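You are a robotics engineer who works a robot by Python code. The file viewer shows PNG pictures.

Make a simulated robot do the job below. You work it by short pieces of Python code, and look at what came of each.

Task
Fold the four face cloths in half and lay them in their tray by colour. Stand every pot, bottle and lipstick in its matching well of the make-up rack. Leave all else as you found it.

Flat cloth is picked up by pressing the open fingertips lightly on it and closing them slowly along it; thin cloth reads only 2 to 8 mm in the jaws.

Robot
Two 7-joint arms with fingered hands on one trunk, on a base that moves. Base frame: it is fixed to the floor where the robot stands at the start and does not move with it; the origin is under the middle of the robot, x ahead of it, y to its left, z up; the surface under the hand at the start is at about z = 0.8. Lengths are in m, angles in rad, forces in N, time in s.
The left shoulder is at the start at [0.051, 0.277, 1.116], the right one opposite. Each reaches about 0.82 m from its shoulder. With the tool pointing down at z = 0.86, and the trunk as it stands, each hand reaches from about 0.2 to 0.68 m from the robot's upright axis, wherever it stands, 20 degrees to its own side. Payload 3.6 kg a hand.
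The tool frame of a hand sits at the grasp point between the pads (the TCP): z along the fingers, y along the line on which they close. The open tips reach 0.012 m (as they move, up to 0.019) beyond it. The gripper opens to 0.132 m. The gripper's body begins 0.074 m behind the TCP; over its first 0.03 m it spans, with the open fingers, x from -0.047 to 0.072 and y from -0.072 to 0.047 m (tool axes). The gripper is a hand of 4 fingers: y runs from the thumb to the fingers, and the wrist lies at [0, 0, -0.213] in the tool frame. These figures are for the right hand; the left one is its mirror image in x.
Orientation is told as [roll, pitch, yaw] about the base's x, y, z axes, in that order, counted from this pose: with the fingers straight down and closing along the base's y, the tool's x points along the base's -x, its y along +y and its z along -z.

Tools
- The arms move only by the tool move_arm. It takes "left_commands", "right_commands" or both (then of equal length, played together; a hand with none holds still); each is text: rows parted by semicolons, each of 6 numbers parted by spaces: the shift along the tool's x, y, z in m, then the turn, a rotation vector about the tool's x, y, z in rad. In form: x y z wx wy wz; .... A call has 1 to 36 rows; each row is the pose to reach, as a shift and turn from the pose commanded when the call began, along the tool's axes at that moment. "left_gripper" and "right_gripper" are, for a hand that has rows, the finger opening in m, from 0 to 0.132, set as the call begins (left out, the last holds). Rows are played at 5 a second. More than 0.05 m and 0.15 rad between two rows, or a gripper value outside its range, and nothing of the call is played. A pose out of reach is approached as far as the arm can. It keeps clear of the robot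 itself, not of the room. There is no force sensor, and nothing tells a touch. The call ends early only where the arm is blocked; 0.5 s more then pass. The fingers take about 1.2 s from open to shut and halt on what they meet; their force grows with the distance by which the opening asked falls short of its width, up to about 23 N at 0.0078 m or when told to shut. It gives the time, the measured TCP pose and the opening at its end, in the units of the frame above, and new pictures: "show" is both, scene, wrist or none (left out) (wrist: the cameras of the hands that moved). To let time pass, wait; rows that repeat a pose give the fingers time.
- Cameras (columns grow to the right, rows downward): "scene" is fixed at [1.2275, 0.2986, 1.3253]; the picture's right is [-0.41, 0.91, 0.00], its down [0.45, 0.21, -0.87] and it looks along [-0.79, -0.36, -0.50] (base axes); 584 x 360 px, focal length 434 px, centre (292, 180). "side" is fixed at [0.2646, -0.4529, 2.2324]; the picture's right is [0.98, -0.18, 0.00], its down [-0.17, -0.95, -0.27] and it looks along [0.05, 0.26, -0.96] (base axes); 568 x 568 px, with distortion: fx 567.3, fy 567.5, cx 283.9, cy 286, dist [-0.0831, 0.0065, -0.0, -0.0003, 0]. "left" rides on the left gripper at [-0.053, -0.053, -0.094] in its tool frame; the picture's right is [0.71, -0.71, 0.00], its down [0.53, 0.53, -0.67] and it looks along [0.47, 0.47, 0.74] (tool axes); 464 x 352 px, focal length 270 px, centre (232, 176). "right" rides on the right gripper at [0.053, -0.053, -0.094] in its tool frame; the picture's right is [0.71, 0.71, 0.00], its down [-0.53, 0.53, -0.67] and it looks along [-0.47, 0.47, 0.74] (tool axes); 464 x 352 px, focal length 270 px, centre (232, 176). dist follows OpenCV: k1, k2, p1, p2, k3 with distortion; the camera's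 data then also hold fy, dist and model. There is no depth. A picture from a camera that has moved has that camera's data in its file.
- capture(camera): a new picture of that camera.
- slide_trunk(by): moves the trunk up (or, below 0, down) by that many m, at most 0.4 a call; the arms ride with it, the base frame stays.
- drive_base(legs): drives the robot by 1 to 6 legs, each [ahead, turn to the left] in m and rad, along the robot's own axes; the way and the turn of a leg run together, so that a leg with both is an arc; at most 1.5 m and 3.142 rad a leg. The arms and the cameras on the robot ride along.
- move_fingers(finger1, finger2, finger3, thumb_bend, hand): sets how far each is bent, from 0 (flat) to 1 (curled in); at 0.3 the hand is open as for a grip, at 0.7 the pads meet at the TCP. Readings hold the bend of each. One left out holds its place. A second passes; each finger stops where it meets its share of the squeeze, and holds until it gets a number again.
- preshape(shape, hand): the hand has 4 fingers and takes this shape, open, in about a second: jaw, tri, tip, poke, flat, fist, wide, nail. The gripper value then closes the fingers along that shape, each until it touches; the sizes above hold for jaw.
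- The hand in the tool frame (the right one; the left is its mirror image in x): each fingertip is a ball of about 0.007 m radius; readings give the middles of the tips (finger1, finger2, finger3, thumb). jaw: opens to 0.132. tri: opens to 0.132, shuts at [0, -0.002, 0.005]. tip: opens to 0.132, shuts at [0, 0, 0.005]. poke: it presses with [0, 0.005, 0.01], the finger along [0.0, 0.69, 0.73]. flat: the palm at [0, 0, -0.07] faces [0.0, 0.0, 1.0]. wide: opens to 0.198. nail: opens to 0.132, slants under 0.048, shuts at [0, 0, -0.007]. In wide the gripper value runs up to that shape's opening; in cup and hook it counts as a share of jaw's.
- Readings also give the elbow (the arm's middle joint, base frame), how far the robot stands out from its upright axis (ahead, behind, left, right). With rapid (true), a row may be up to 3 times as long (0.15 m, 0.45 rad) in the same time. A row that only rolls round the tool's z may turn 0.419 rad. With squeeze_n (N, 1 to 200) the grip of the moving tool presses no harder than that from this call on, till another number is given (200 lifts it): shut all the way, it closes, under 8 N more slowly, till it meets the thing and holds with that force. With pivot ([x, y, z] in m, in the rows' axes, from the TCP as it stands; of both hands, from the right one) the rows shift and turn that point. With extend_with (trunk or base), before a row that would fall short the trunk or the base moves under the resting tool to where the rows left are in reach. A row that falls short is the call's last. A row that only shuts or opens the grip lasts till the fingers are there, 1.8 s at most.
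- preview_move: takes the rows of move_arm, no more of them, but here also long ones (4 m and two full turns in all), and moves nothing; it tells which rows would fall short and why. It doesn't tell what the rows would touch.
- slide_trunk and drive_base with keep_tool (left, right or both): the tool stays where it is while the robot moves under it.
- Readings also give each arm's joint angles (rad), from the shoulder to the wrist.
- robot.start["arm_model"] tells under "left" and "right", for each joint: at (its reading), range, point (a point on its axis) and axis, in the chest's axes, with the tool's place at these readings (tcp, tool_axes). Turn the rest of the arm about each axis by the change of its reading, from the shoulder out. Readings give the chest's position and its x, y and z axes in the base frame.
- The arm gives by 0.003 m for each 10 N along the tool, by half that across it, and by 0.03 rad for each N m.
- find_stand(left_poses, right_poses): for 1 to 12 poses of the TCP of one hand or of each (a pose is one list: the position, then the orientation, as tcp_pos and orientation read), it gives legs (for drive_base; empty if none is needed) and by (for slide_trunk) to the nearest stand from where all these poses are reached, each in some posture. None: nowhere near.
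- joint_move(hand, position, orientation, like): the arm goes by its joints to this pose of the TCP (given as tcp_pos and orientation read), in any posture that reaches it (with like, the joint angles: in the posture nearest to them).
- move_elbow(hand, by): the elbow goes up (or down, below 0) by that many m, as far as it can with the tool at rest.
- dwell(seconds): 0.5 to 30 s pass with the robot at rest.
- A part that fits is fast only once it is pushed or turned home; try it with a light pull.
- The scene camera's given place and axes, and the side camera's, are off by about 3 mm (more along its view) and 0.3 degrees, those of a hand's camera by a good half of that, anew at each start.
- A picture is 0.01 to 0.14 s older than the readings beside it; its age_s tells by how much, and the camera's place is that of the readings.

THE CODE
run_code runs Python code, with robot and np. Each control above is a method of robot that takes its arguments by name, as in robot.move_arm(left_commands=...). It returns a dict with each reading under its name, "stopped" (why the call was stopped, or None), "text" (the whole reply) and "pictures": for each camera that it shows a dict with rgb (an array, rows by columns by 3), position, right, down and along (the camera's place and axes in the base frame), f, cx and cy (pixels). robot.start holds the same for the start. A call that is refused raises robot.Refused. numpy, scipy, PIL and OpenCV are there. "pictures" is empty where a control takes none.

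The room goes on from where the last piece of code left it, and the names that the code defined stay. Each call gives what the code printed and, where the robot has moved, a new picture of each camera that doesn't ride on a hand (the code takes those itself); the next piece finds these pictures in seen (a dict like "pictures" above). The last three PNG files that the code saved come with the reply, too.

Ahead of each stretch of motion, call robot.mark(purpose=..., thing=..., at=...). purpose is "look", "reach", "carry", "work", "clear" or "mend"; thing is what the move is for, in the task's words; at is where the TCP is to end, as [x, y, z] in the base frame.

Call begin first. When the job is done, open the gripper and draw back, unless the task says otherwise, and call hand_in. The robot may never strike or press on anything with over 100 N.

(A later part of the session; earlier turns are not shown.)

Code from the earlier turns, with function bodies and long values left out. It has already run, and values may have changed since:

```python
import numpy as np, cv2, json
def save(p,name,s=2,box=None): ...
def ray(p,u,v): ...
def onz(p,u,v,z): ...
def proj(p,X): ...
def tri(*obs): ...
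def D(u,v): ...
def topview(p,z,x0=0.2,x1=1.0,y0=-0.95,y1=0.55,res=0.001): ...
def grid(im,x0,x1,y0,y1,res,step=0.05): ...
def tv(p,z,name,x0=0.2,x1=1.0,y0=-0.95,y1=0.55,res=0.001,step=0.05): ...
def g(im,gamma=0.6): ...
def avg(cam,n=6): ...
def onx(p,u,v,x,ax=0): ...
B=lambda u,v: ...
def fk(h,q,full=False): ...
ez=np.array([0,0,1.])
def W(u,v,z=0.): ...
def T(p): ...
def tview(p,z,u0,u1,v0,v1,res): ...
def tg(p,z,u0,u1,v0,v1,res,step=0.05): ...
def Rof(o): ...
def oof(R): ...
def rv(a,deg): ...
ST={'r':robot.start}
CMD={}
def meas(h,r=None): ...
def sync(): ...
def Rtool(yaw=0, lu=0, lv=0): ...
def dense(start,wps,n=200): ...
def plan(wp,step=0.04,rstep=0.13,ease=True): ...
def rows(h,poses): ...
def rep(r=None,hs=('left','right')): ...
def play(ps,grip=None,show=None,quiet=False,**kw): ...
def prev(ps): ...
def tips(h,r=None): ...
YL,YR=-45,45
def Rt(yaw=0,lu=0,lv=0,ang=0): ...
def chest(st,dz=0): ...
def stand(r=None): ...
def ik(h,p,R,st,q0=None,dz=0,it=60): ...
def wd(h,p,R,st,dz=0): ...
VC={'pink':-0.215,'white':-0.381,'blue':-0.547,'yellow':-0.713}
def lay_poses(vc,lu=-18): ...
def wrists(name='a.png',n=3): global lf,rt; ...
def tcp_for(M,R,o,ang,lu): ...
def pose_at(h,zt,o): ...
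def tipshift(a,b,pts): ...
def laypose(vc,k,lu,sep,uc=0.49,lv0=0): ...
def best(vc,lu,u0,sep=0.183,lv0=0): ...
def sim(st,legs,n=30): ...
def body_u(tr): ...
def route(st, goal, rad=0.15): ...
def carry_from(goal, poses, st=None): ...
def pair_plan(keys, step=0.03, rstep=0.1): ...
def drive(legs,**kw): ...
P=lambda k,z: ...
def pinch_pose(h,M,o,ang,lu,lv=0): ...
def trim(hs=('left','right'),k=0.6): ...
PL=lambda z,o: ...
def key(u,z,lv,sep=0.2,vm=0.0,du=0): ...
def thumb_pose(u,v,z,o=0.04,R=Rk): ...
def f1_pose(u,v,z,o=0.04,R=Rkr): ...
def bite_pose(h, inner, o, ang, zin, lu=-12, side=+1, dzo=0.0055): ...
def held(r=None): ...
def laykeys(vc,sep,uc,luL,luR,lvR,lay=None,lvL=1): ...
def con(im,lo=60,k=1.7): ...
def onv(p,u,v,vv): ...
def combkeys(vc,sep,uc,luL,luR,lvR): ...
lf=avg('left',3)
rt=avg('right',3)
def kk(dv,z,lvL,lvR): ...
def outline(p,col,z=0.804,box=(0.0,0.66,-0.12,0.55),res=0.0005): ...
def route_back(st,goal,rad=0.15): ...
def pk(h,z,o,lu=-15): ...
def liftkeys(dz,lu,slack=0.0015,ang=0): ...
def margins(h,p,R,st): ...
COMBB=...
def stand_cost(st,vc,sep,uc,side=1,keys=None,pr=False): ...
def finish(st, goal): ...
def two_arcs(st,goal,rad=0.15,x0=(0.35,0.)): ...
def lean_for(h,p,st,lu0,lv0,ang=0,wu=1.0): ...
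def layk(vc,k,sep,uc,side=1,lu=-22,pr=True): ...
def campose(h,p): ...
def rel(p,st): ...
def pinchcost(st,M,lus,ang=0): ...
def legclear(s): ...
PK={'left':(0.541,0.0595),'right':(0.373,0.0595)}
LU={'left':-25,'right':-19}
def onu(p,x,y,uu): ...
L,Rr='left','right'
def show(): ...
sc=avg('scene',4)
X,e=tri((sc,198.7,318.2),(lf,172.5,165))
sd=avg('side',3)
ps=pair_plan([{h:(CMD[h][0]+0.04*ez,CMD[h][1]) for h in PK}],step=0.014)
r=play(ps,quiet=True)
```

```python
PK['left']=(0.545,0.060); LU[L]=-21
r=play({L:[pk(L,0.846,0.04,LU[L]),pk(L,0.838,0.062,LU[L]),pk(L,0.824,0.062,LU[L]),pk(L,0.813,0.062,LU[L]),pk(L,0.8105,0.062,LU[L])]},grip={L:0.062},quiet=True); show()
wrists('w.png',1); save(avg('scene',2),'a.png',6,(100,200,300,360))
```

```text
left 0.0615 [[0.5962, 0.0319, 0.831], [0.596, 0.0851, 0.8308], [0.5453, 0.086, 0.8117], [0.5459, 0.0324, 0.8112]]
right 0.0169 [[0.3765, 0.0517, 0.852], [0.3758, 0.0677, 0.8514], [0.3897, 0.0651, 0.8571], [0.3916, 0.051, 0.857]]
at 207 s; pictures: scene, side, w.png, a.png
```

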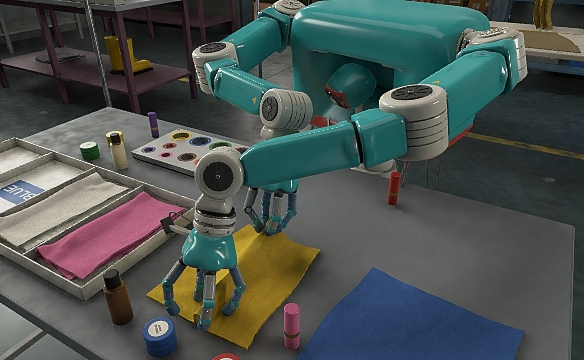

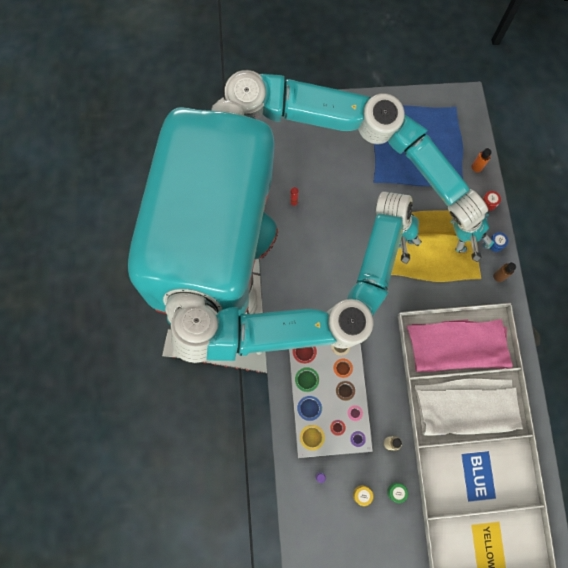

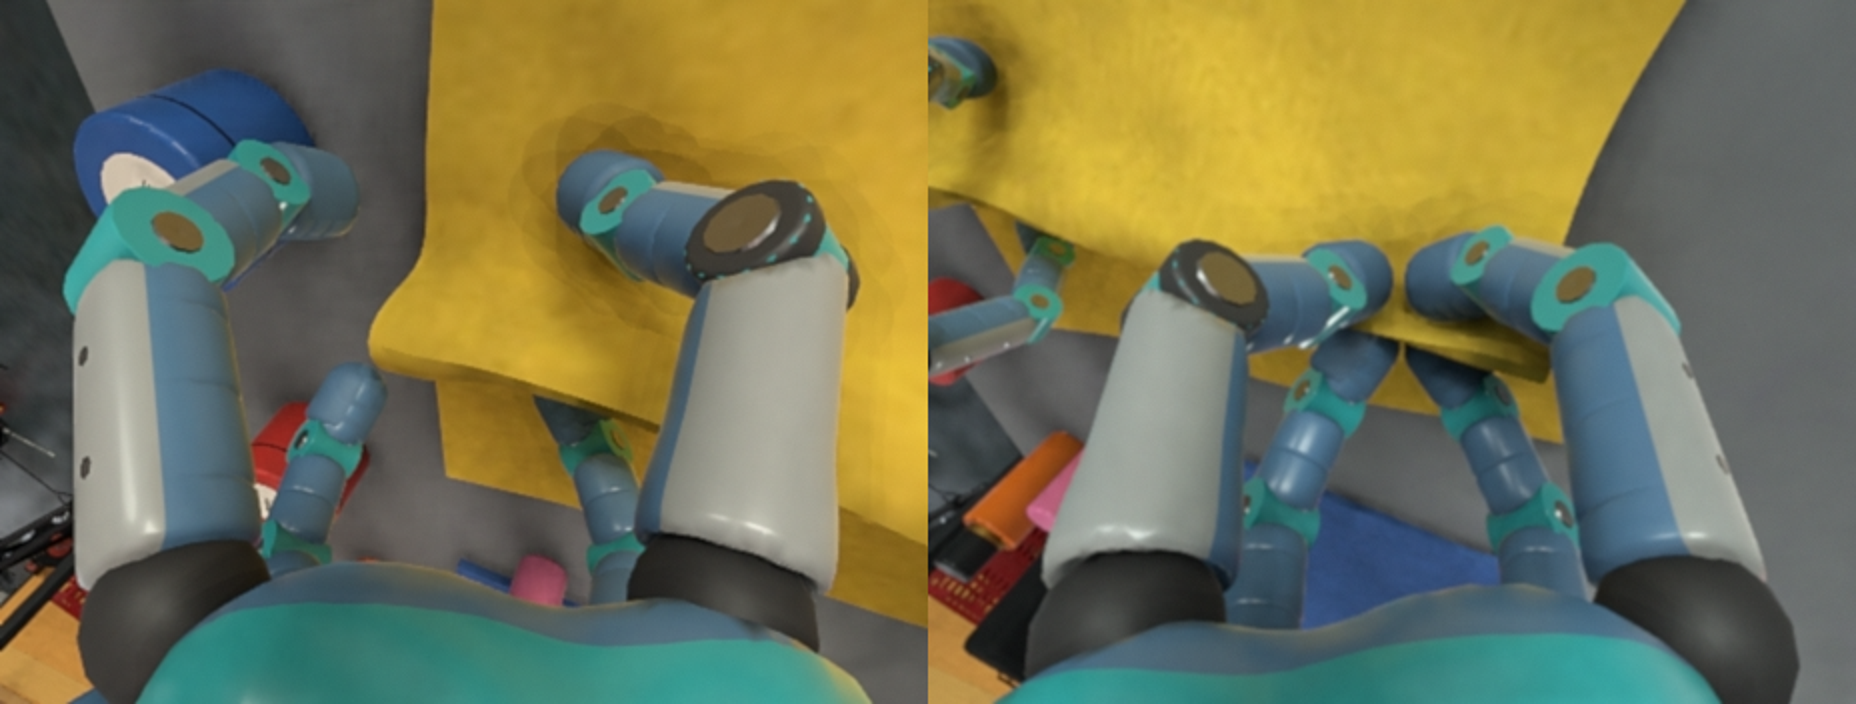

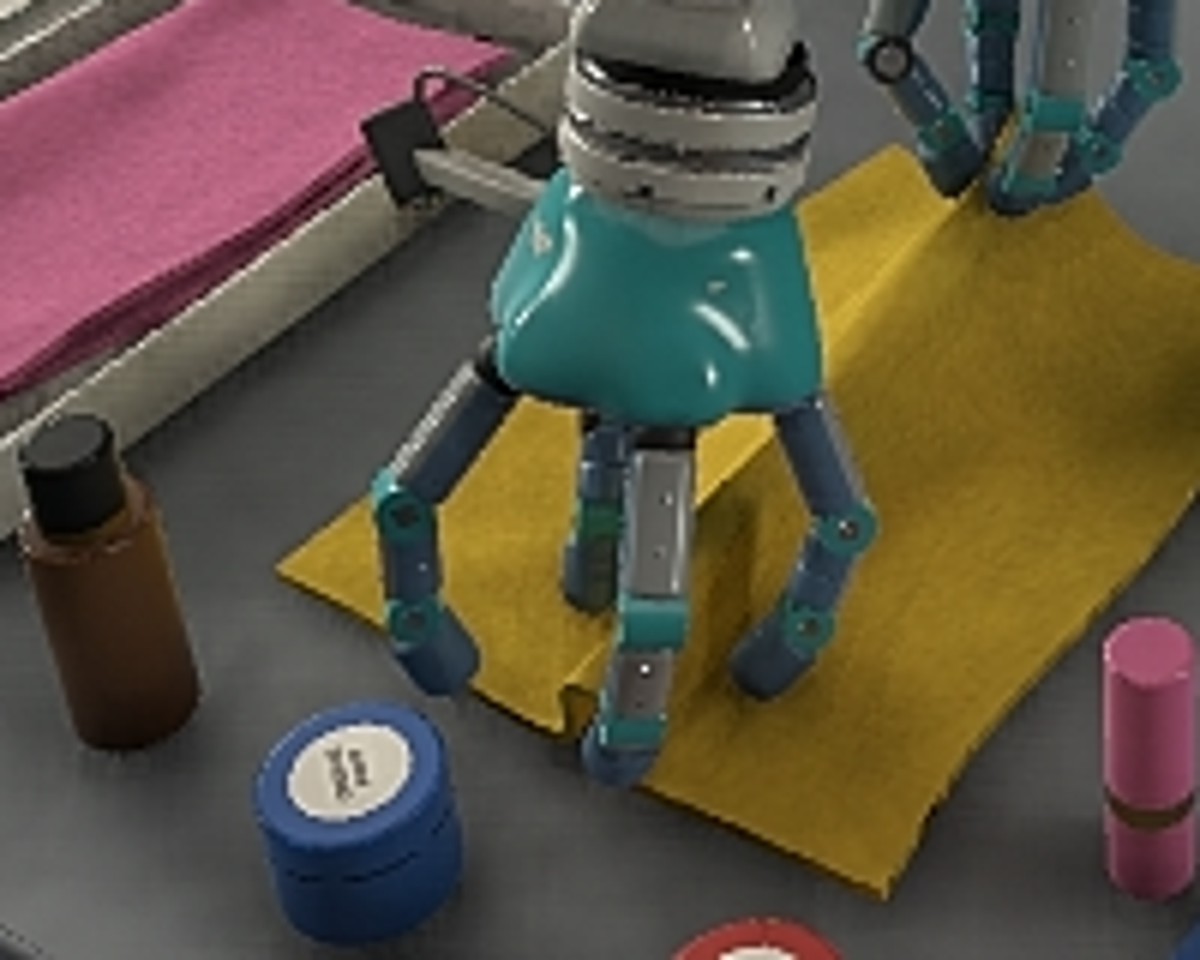

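```python
robot.mark(purpose='work',thing='yellow face cloth',at=pk('left',0.81,0.02,LU['left'])[0].tolist())
PK['left']=(0.540,0.060)
r=play({L:[pk(L,0.8095,0.04,LU[L])]},grip={L:0.042},quiet=True)
r=play({L:[pk(L,0.8085,0.018,LU[L])]*3},grip={L:0.0},quiet=True); show()
wrists('w.png',1); save(avg('scene',2),'a.png',6,(100,200,300,360))
```

```text
left 0.026 [[0.5595, 0.0518, 0.8212], [0.5593, 0.069, 0.8208], [0.5437, 0.0679, 0.8148], [0.5425, 0.0499, 0.8119]]
right 0.0169 [[0.3765, 0.0517, 0.852], [0.3765, 0.0673, 0.8515], [0.3897, 0.0651, 0.8571], [0.3916, 0.051, 0.857]]
at 208 s; pictures: scene, side, w.png, a.png
```

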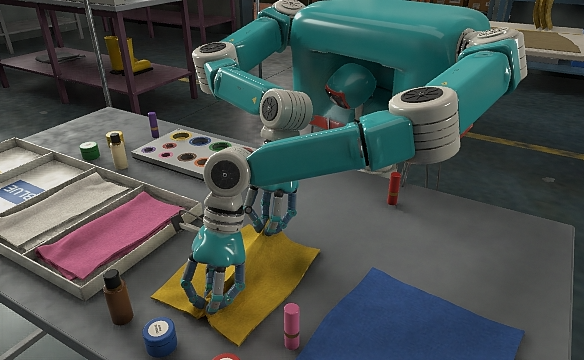

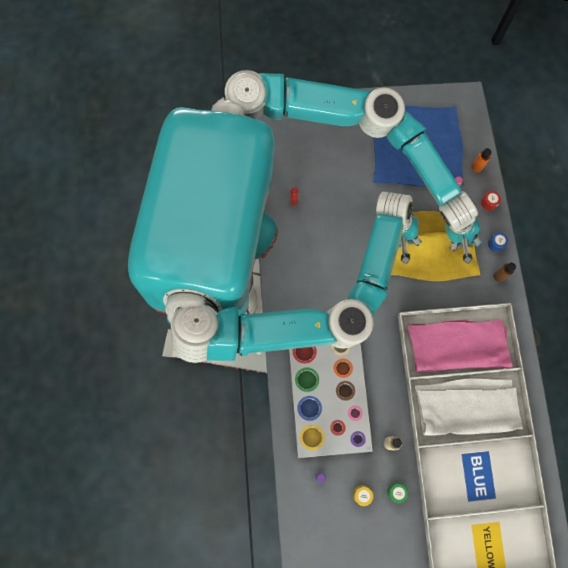

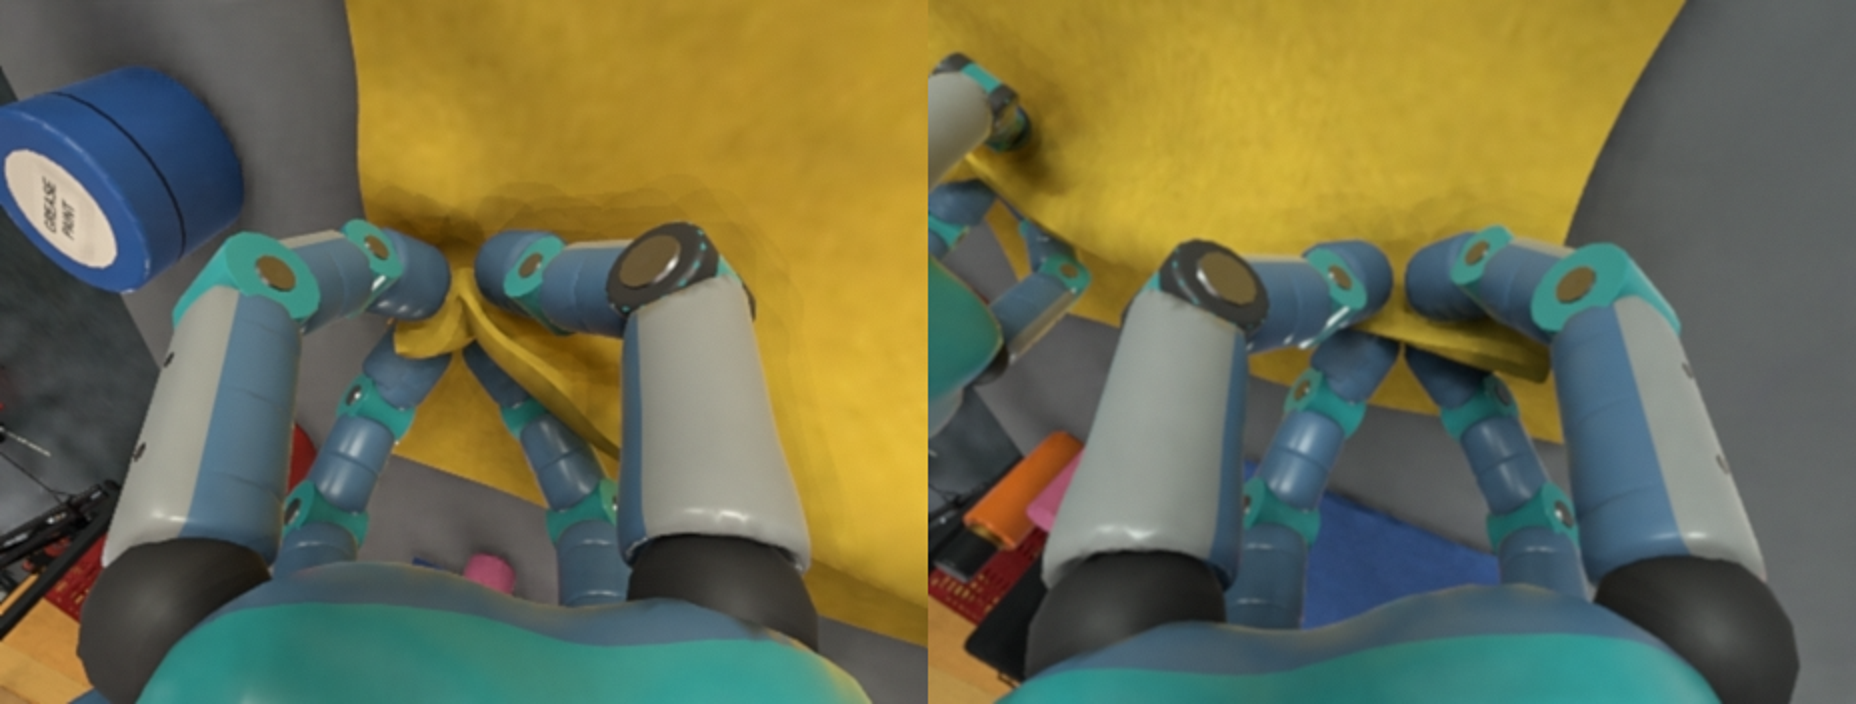

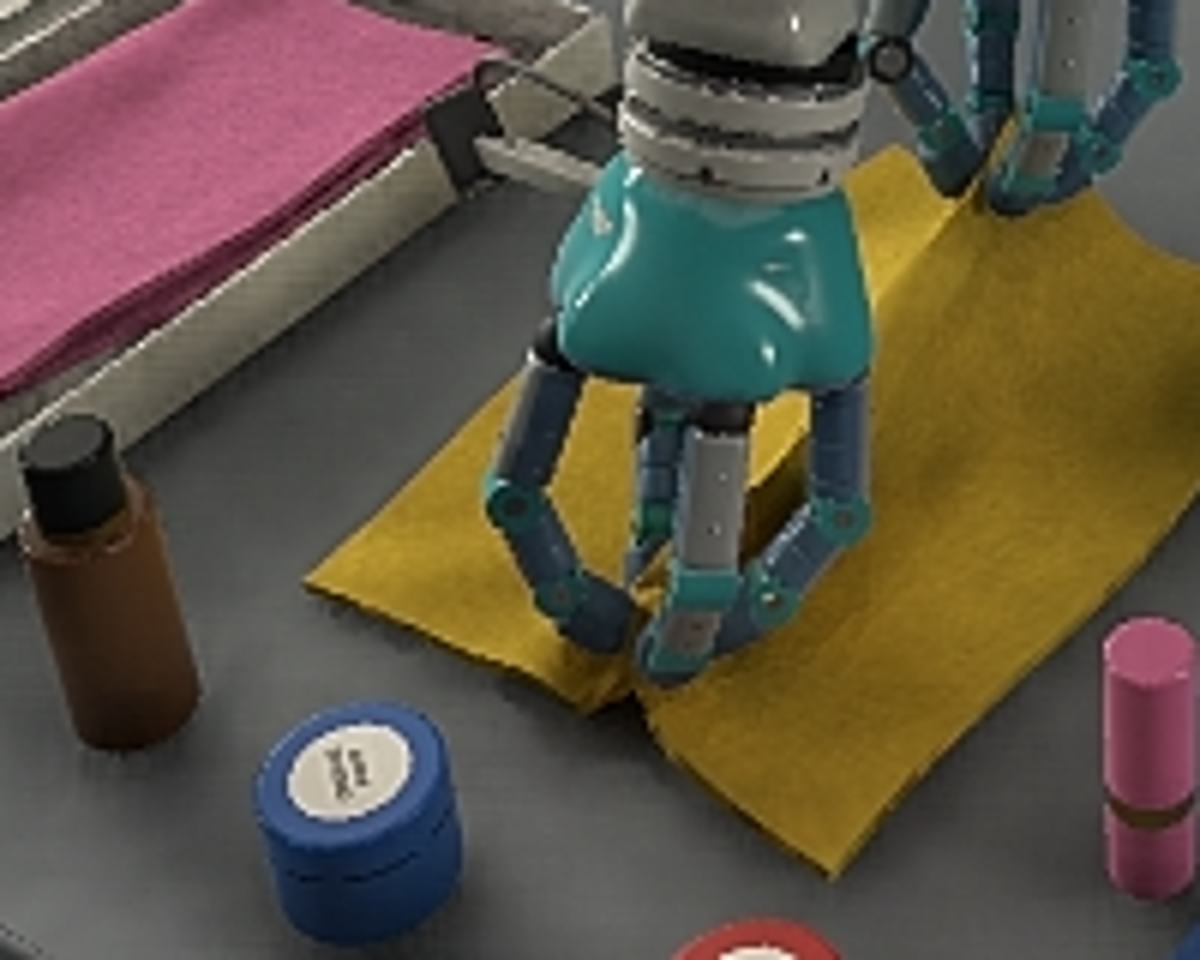

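```python
sep=0.168
def hang(uc,v,z,luL,luR,sep): return {'left':(W(uc+sep/2,v,z),Rt(YL,luL)),'right':(W(uc-sep/2,v,z),Rt(YR,luR))}
robot.mark(purpose='work',thing='yellow face cloth',at=W(0.55,0.06,1.02).tolist())
ps=pair_plan([hang(0.466,0.06,0.885,-21,-19,sep),hang(0.466,0.055,0.96,-22,-20,sep),hang(0.466,0.035,1.02,-23,-21,sep)],step=0.028)
t=prev(ps)['text']; assert t.startswith('every')
r=play(ps); print(held())
wrists('w.png',2); save(avg('scene',2),'a.png',6,(100,120,320,300))
```

```text
every row is in reach
left fingertips at the last pose, as now bent (base frame): [[0.838, -0.056, 1.023], [0.84, -0.04, 1.023], [0.825, -0.039, 1.017], [0.821, -0.057, 1.014]]
right fingertips at the last pose, as now bent (base frame): [[0.656, -0.039, 1.015], [0.658, -0.024, 1.015], [0.671, -0.026, 1.02], [0.672, -0.041, 1.019]]
left uvz [0.5506 0.0333 1.0212] err mm [ 0.6085 -1.7404  1.2   ] rot 0.005 open 0.0184 q [ 1.8   0.49 -1.36  0.92 -1.7   1.47 -1.31] elb [0.3  0.27 1.19]
right uvz [0.3827 0.0337 1.0218] err mm [ 0.7358 -1.3114  1.8   ] rot 0.009 open 0.0169 q [ 1.74  0.25 -1.03  1.33  1.27 -1.68 -1.22] elb [ 0.18 -0.22  1.15]
t 211.2 stopped None
True
at 212 s; pictures: scene, side, w.png, a.png
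```

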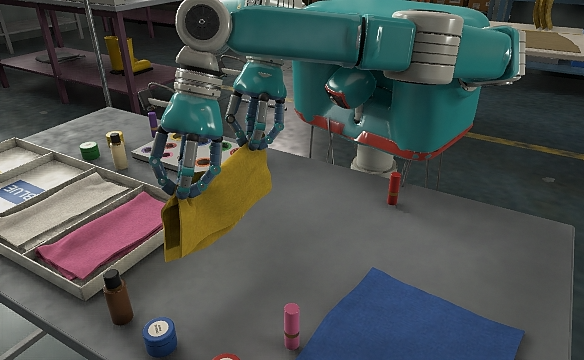

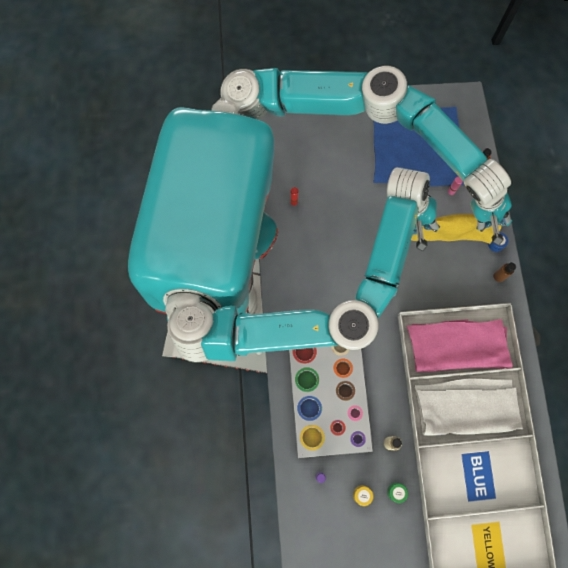

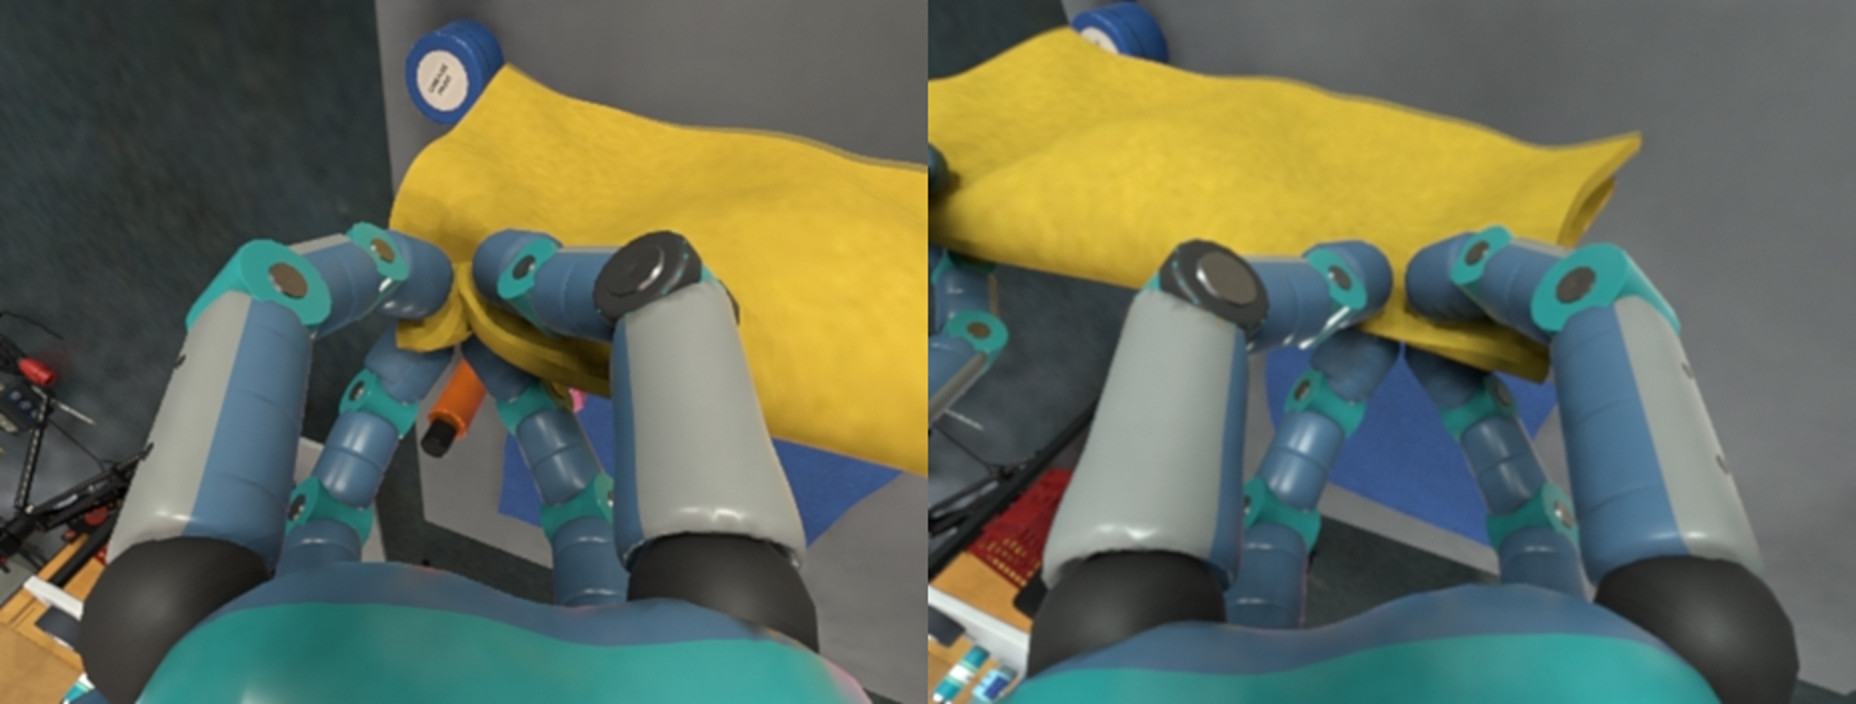

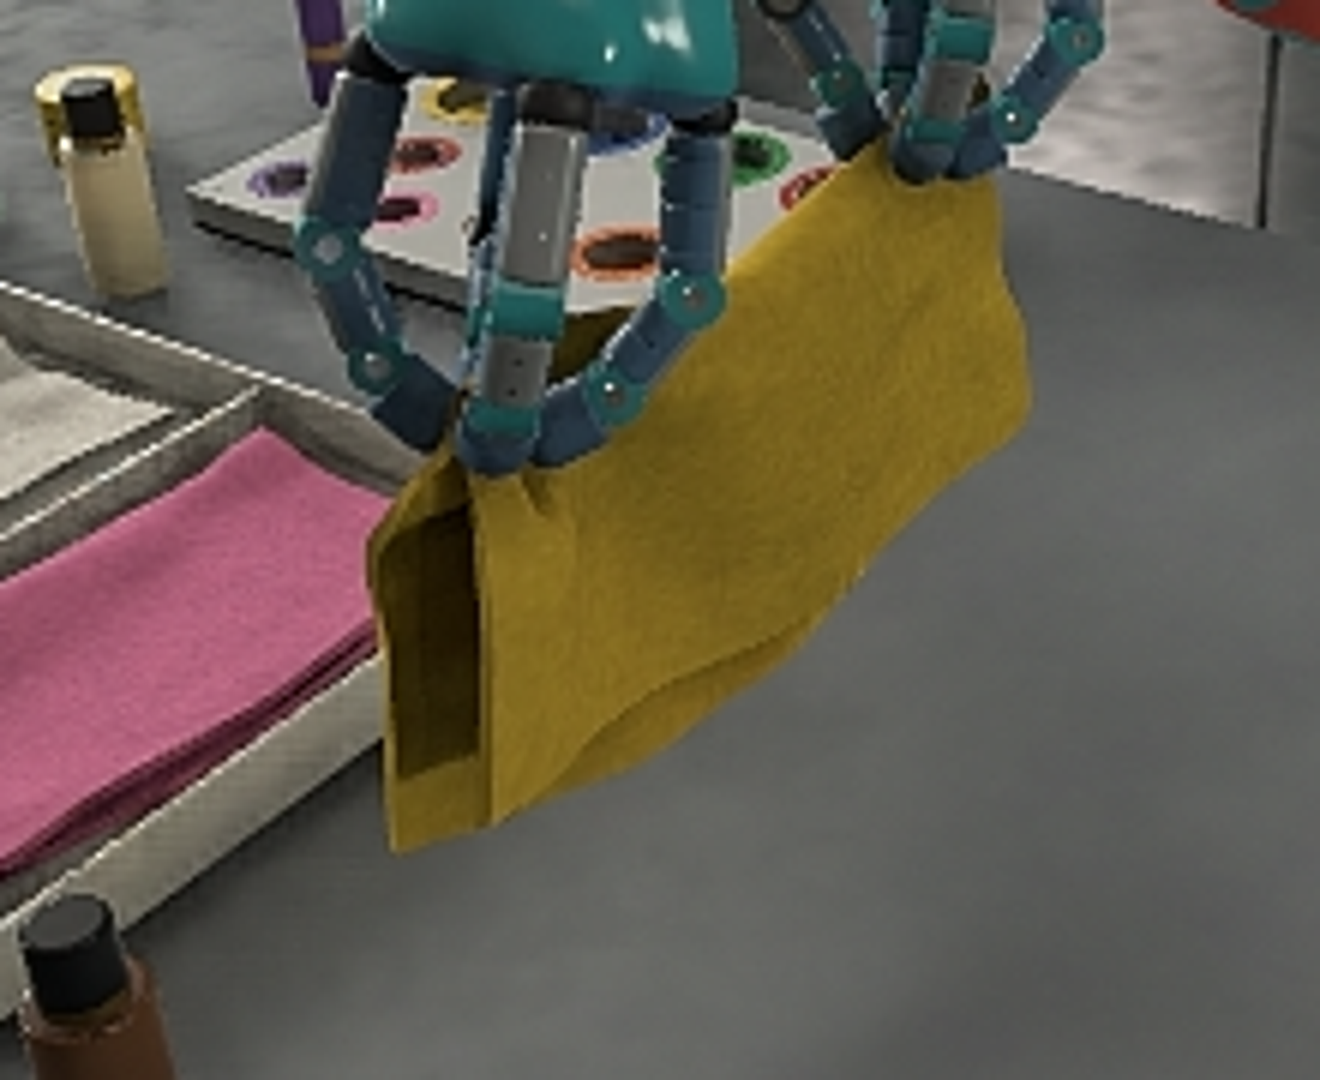

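```python
sc=avg('scene',2); wrists('w.png',2)
for obs in [((sc,100+395/6-.5,120+852/6-.5),(lf,253,32)),]:
    X,e=tri(*obs); print(T(X).round(4),np.round(e,4))
print(onv(rt,356,67,0.02).round(3), onv(sc,100+1030/6-.5,120+415/6-.5,0.04).round(3),onv(sc,100+492/6-.5,120+825/6-.5,0.045).round(3))
goal=np.array([-0.135,-0.495,-35.])
lg=[[-0.17,-0.2],[0.05,-1.15]]
S=sim(stand(),lg); print(S[[29,59]].round(3),min(legclear(s+[0.05,0.02,0]) for s in S))
robot.mark(purpose='carry',thing='yellow face cloth',at=W(0.575,VC['yellow']+0.1,0.93).tolist())
drive(lg); assert held()
print(np.round(finish(stand(),goal+[0,0.045,0]),3))
```

```text
[0.5799 0.0131 0.9067] [0.0002 0.0002]
[0.337 0.02  0.923] [0.335 0.04  0.912] [0.577 0.045 0.927]
[[ -0.275   0.14  -25.698]
 [ -0.251   0.1   -91.588]] 0.08514973584807375
stand [ -0.189    0.0968 -90.4996] stopped None t 216.9 chest [0.1029, 0.0813, 1.0942]
[[0.435 0.   ]
 [0.131 0.969]]
at 217 s; pictures: scene, side, w.png
```

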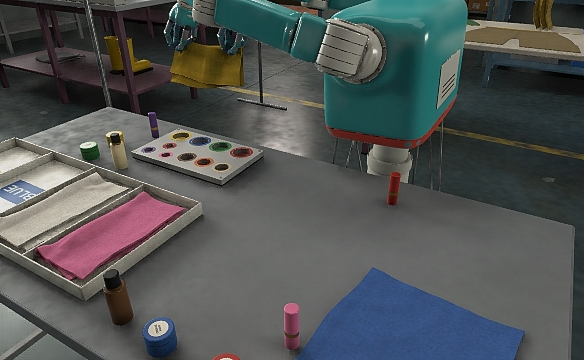

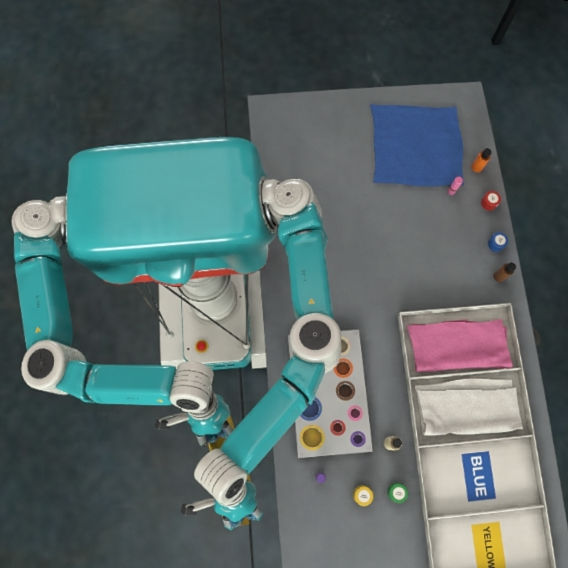

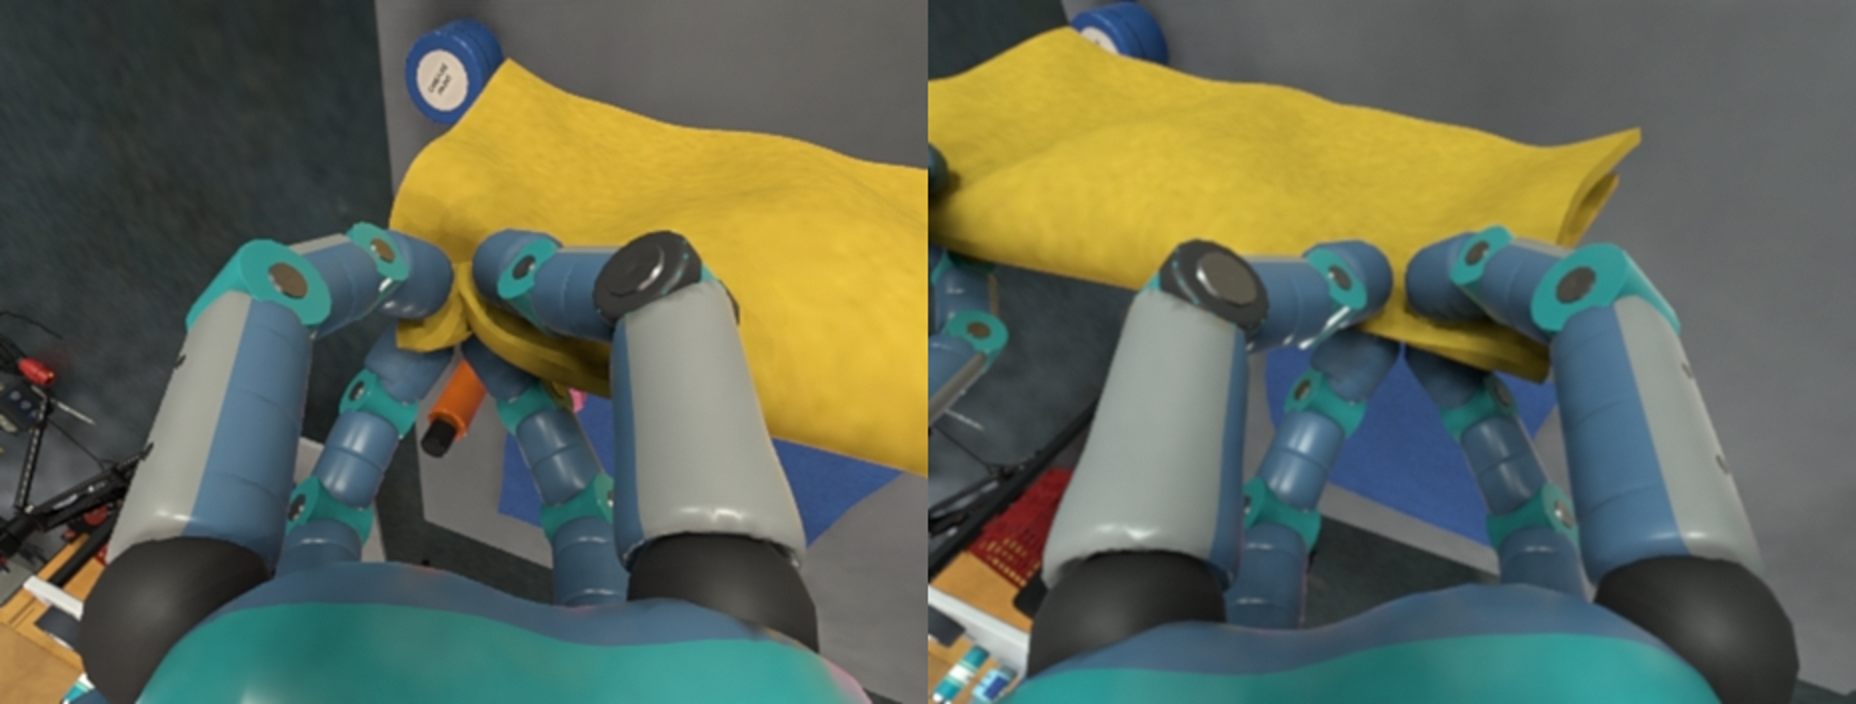

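```python
drive([[0.425,0.0]]); assert held()
wrists('w.png',2)
for p in (lf,rt):
    print([np.round(proj(p,W(0.04,-0.81,z)),0) for z in (0,0.3,0.6,0.75)])
st=stand()
for a in (0.11,0.13,0.15): 
    e=sim(st,[[a,np.radians(goal[2]-st[2])]])[-1]; print(a,e.round(3),legclear(e+[-0.003,-0.047,0]))
```

```text
stand [ -0.1883  -0.3267 -90.2131] stopped None t 223.5 chest [0.0576, -0.345, 1.094]
[array([394.,  30.]), array([396.,  58.]), array([401., 112.]), array([405., 161.])]
[array([330.,  23.]), array([318.,  49.]), array([297.,  95.]), array([278., 134.])]
0.11 [ -0.14   -0.421 -35.   ] 0.06182481679518925
0.13 [ -0.131  -0.438 -35.   ] 0.04477890834402121
0.15 [ -0.122  -0.455 -35.   ] 0.02773299989285316
at 224 s; pictures: scene, side, w.png
```

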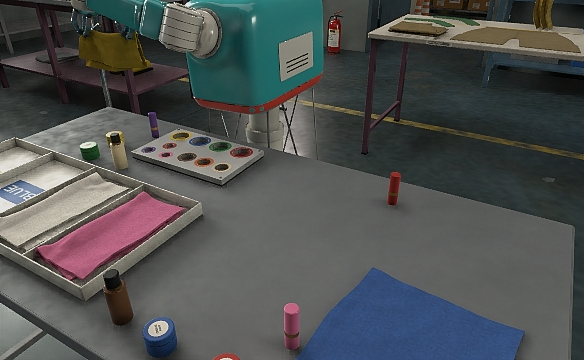

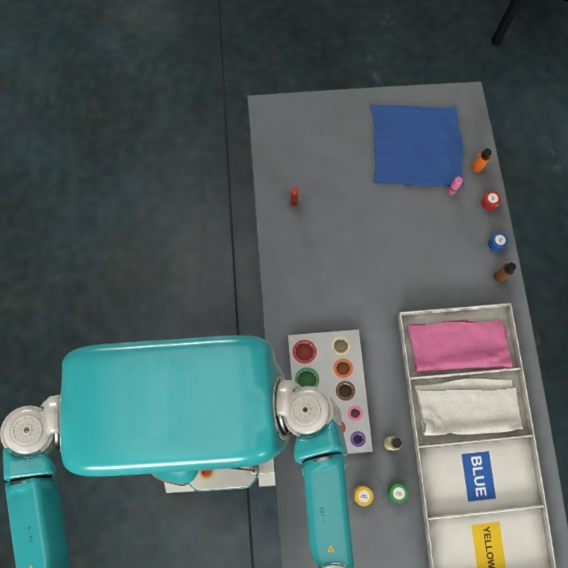

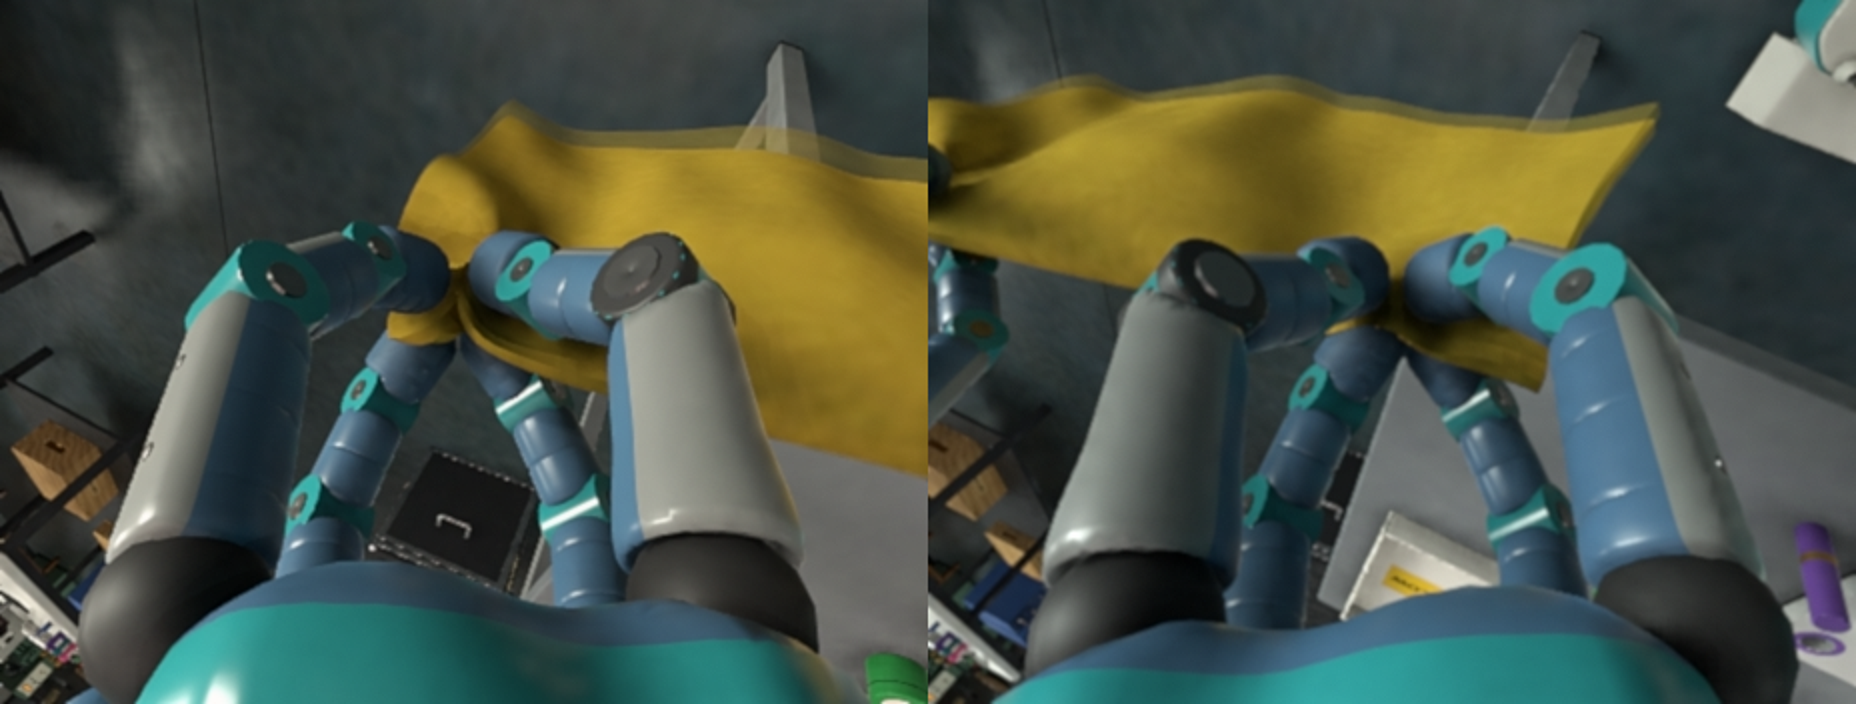

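```python
print([T(onz(lf,*px,0.0)).round(3) for px in [(390,21),(400,24),(384,29)]])
drive([[0.132,float(np.radians(goal[2]-st[2]))]]); assert held()
print(legclear(stand()),{h:T(CMD[h][0]).round(3) for h in CMD})
vc=VC['yellow']; uc=0.497
KY=[(0.097,0.975,-8),(0.103,0.927,-10),(0.072,0.910,-6)]+COMBB[3:-1]+[(-0.038,0.829,-10)]
K=[layk(vc,k,sep,uc) for k in KY]
ps=pair_plan(K,0.03); prev(ps);
```

```text
[array([ 0.022, -0.834,  0.   ]), array([ 0.02 , -0.802,  0.   ]), array([ 0.048, -0.838,  0.   ])]
stand [ -0.1538  -0.4787 -35.2092] stopped None t 229.1 chest [0.0865, -0.4941, 1.0948]
0.06521586391594114 {'left': array([ 0.45 , -0.758,  1.022]), 'right': array([ 0.293, -0.699,  1.023])}
left 0.097 0.975 [-22.  -8.] | right 0.097 0.975 [-37. -25.] | 
left 0.103 0.927 [-22. -10.] | right 0.103 0.927 [-37. -27.] | 
left 0.072 0.91 [-23.  -5.] | right 0.072 0.91 [-36. -19.] | 
left 0.045 0.893 [-25.   0.] | right 0.045 0.893 [-34. -15.] | 
left 0.01 0.87 [-29.   7.] | right 0.01 0.87 [-31. -13.] | 
left -0.018 0.852 [-32.  15.] | right -0.018 0.852 [-30. -12.] | 
left -0.036 0.839 [-34.  21.] | right -0.036 0.839 [-30.  -8.] | 
left -0.038 0.829 [-34.  23.] | right -0.038 0.829 [-31.  -8.] | 
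every row is in reach
left fingertips at the last pose, as now bent (base frame): [[0.791, -0.84, 0.833], [0.793, -0.825, 0.827], [0.78, -0.828, 0.82], [0.777, -0.843, 0.824]]
right fingertips at the last pose, as now bent (base frame): [[0.61, -0.823, 0.82], [0.611, -0.808, 0.822], [0.623, -0.812, 0.829], [0.624, -0.826, 0.827]]
at 229 s; pictures: scene, side
```

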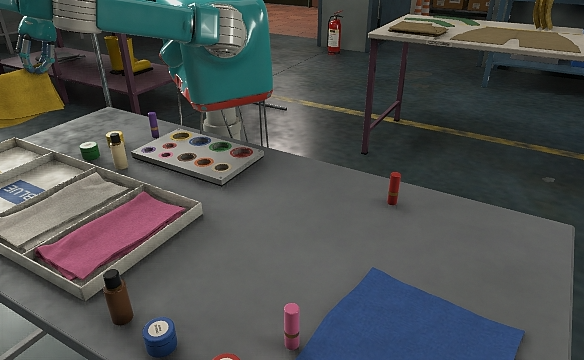

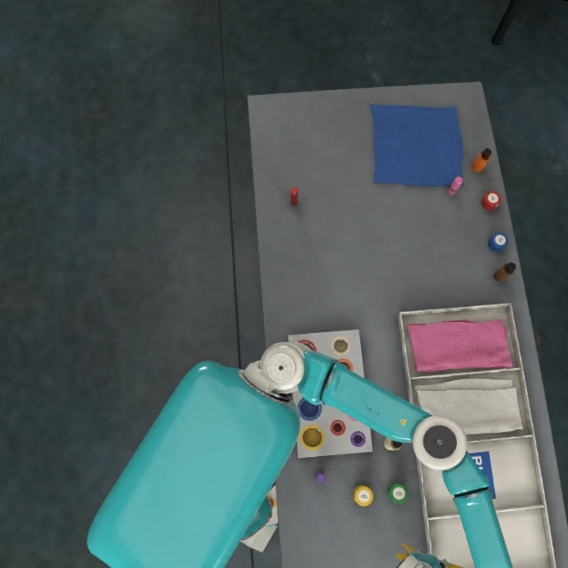

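```python
drive([[0.034,0.0]]); assert held(); print(legclear(stand()))
K=[layk(vc,k,sep,uc) for k in KY]
ps=pair_plan(K,0.03); t=prev(ps)['text']; assert t.startswith('every')
mid={h:(0.25*CMD[h][0]+0.75*K[0][h][0],K[0][h][1]) for h in CMD}
for h in mid: mid[h][0][2]=1.005
ps=pair_plan([mid]+K[:2],0.03); t=prev(ps)['text']; assert t.startswith('every')
play(ps); print(held())
wrists('w.png',1); save(avg('scene',2),'a.png',6,(0,60,160,220))
```

```text
stand [ -0.1241  -0.4945 -35.4384] stopped None t 232.9 chest [0.1134, -0.5164, 1.0936]
0.0325154700115437
left 0.097 0.975 [-22.  -8.] | right 0.097 0.975 [-32. -22.] | 
left 0.103 0.927 [-22. -10.] | right 0.103 0.927 [-32. -24.] | 
left 0.072 0.91 [-22.  -6.] | right 0.072 0.91 [-30. -16.] | 
left 0.045 0.893 [-22.  -5.] | right 0.045 0.893 [-28. -11.] | 
left 0.01 0.87 [-24.  -3.] | right 0.01 0.87 [-24. -10.] | 
left -0.018 0.852 [-27.   3.] | right -0.018 0.852 [-22. -10.] | 
left -0.036 0.839 [-29.   8.] | right -0.036 0.839 [-22. -10.] | 
left -0.038 0.829 [-29.  10.] | right -0.038 0.829 [-22. -10.] | 
every row is in reach
left fingertips at the last pose, as now bent (base frame): [[0.789, -0.842, 0.831], [0.792, -0.826, 0.828], [0.778, -0.828, 0.822], [0.775, -0.843, 0.822]]
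right fingertips at the last pose, as now bent (base frame): [[0.609, -0.823, 0.823], [0.61, -0.808, 0.826], [0.623, -0.812, 0.83], [0.624, -0.826, 0.828]]
every row is in reach
left fingertips at the last pose, as now bent (base frame): [[0.804, -0.702, 0.925], [0.806, -0.686, 0.928], [0.792, -0.686, 0.922], [0.788, -0.7, 0.918]]
right fingertips at the last pose, as now bent (base frame): [[0.624, -0.68, 0.918], [0.625, -0.666, 0.925], [0.636, -0.672, 0.93], [0.638, -0.686, 0.925]]
left uvz [ 0.5808 -0.6096  0.927 ] err mm [-0.1916  0.3804  0.    ] rot 0.004 open 0.0174 q [ 1.62  0.77 -1.49  1.06 -1.78  1.5  -1.13] elb [ 0.37 -0.38  1.15]
right uvz [ 0.412  -0.6108  0.9269] err mm [-1.0098 -0.7924 -0.1   ] rot 0.006 open 0.0166 q [ 1.49  0.   -0.99  1.06  1.16 -1.07 -1.58] elb [ 0.05 -0.83  1.05]
t 236.6 stopped None
True
at 237 s; pictures: scene, side, w.png, a.png
```

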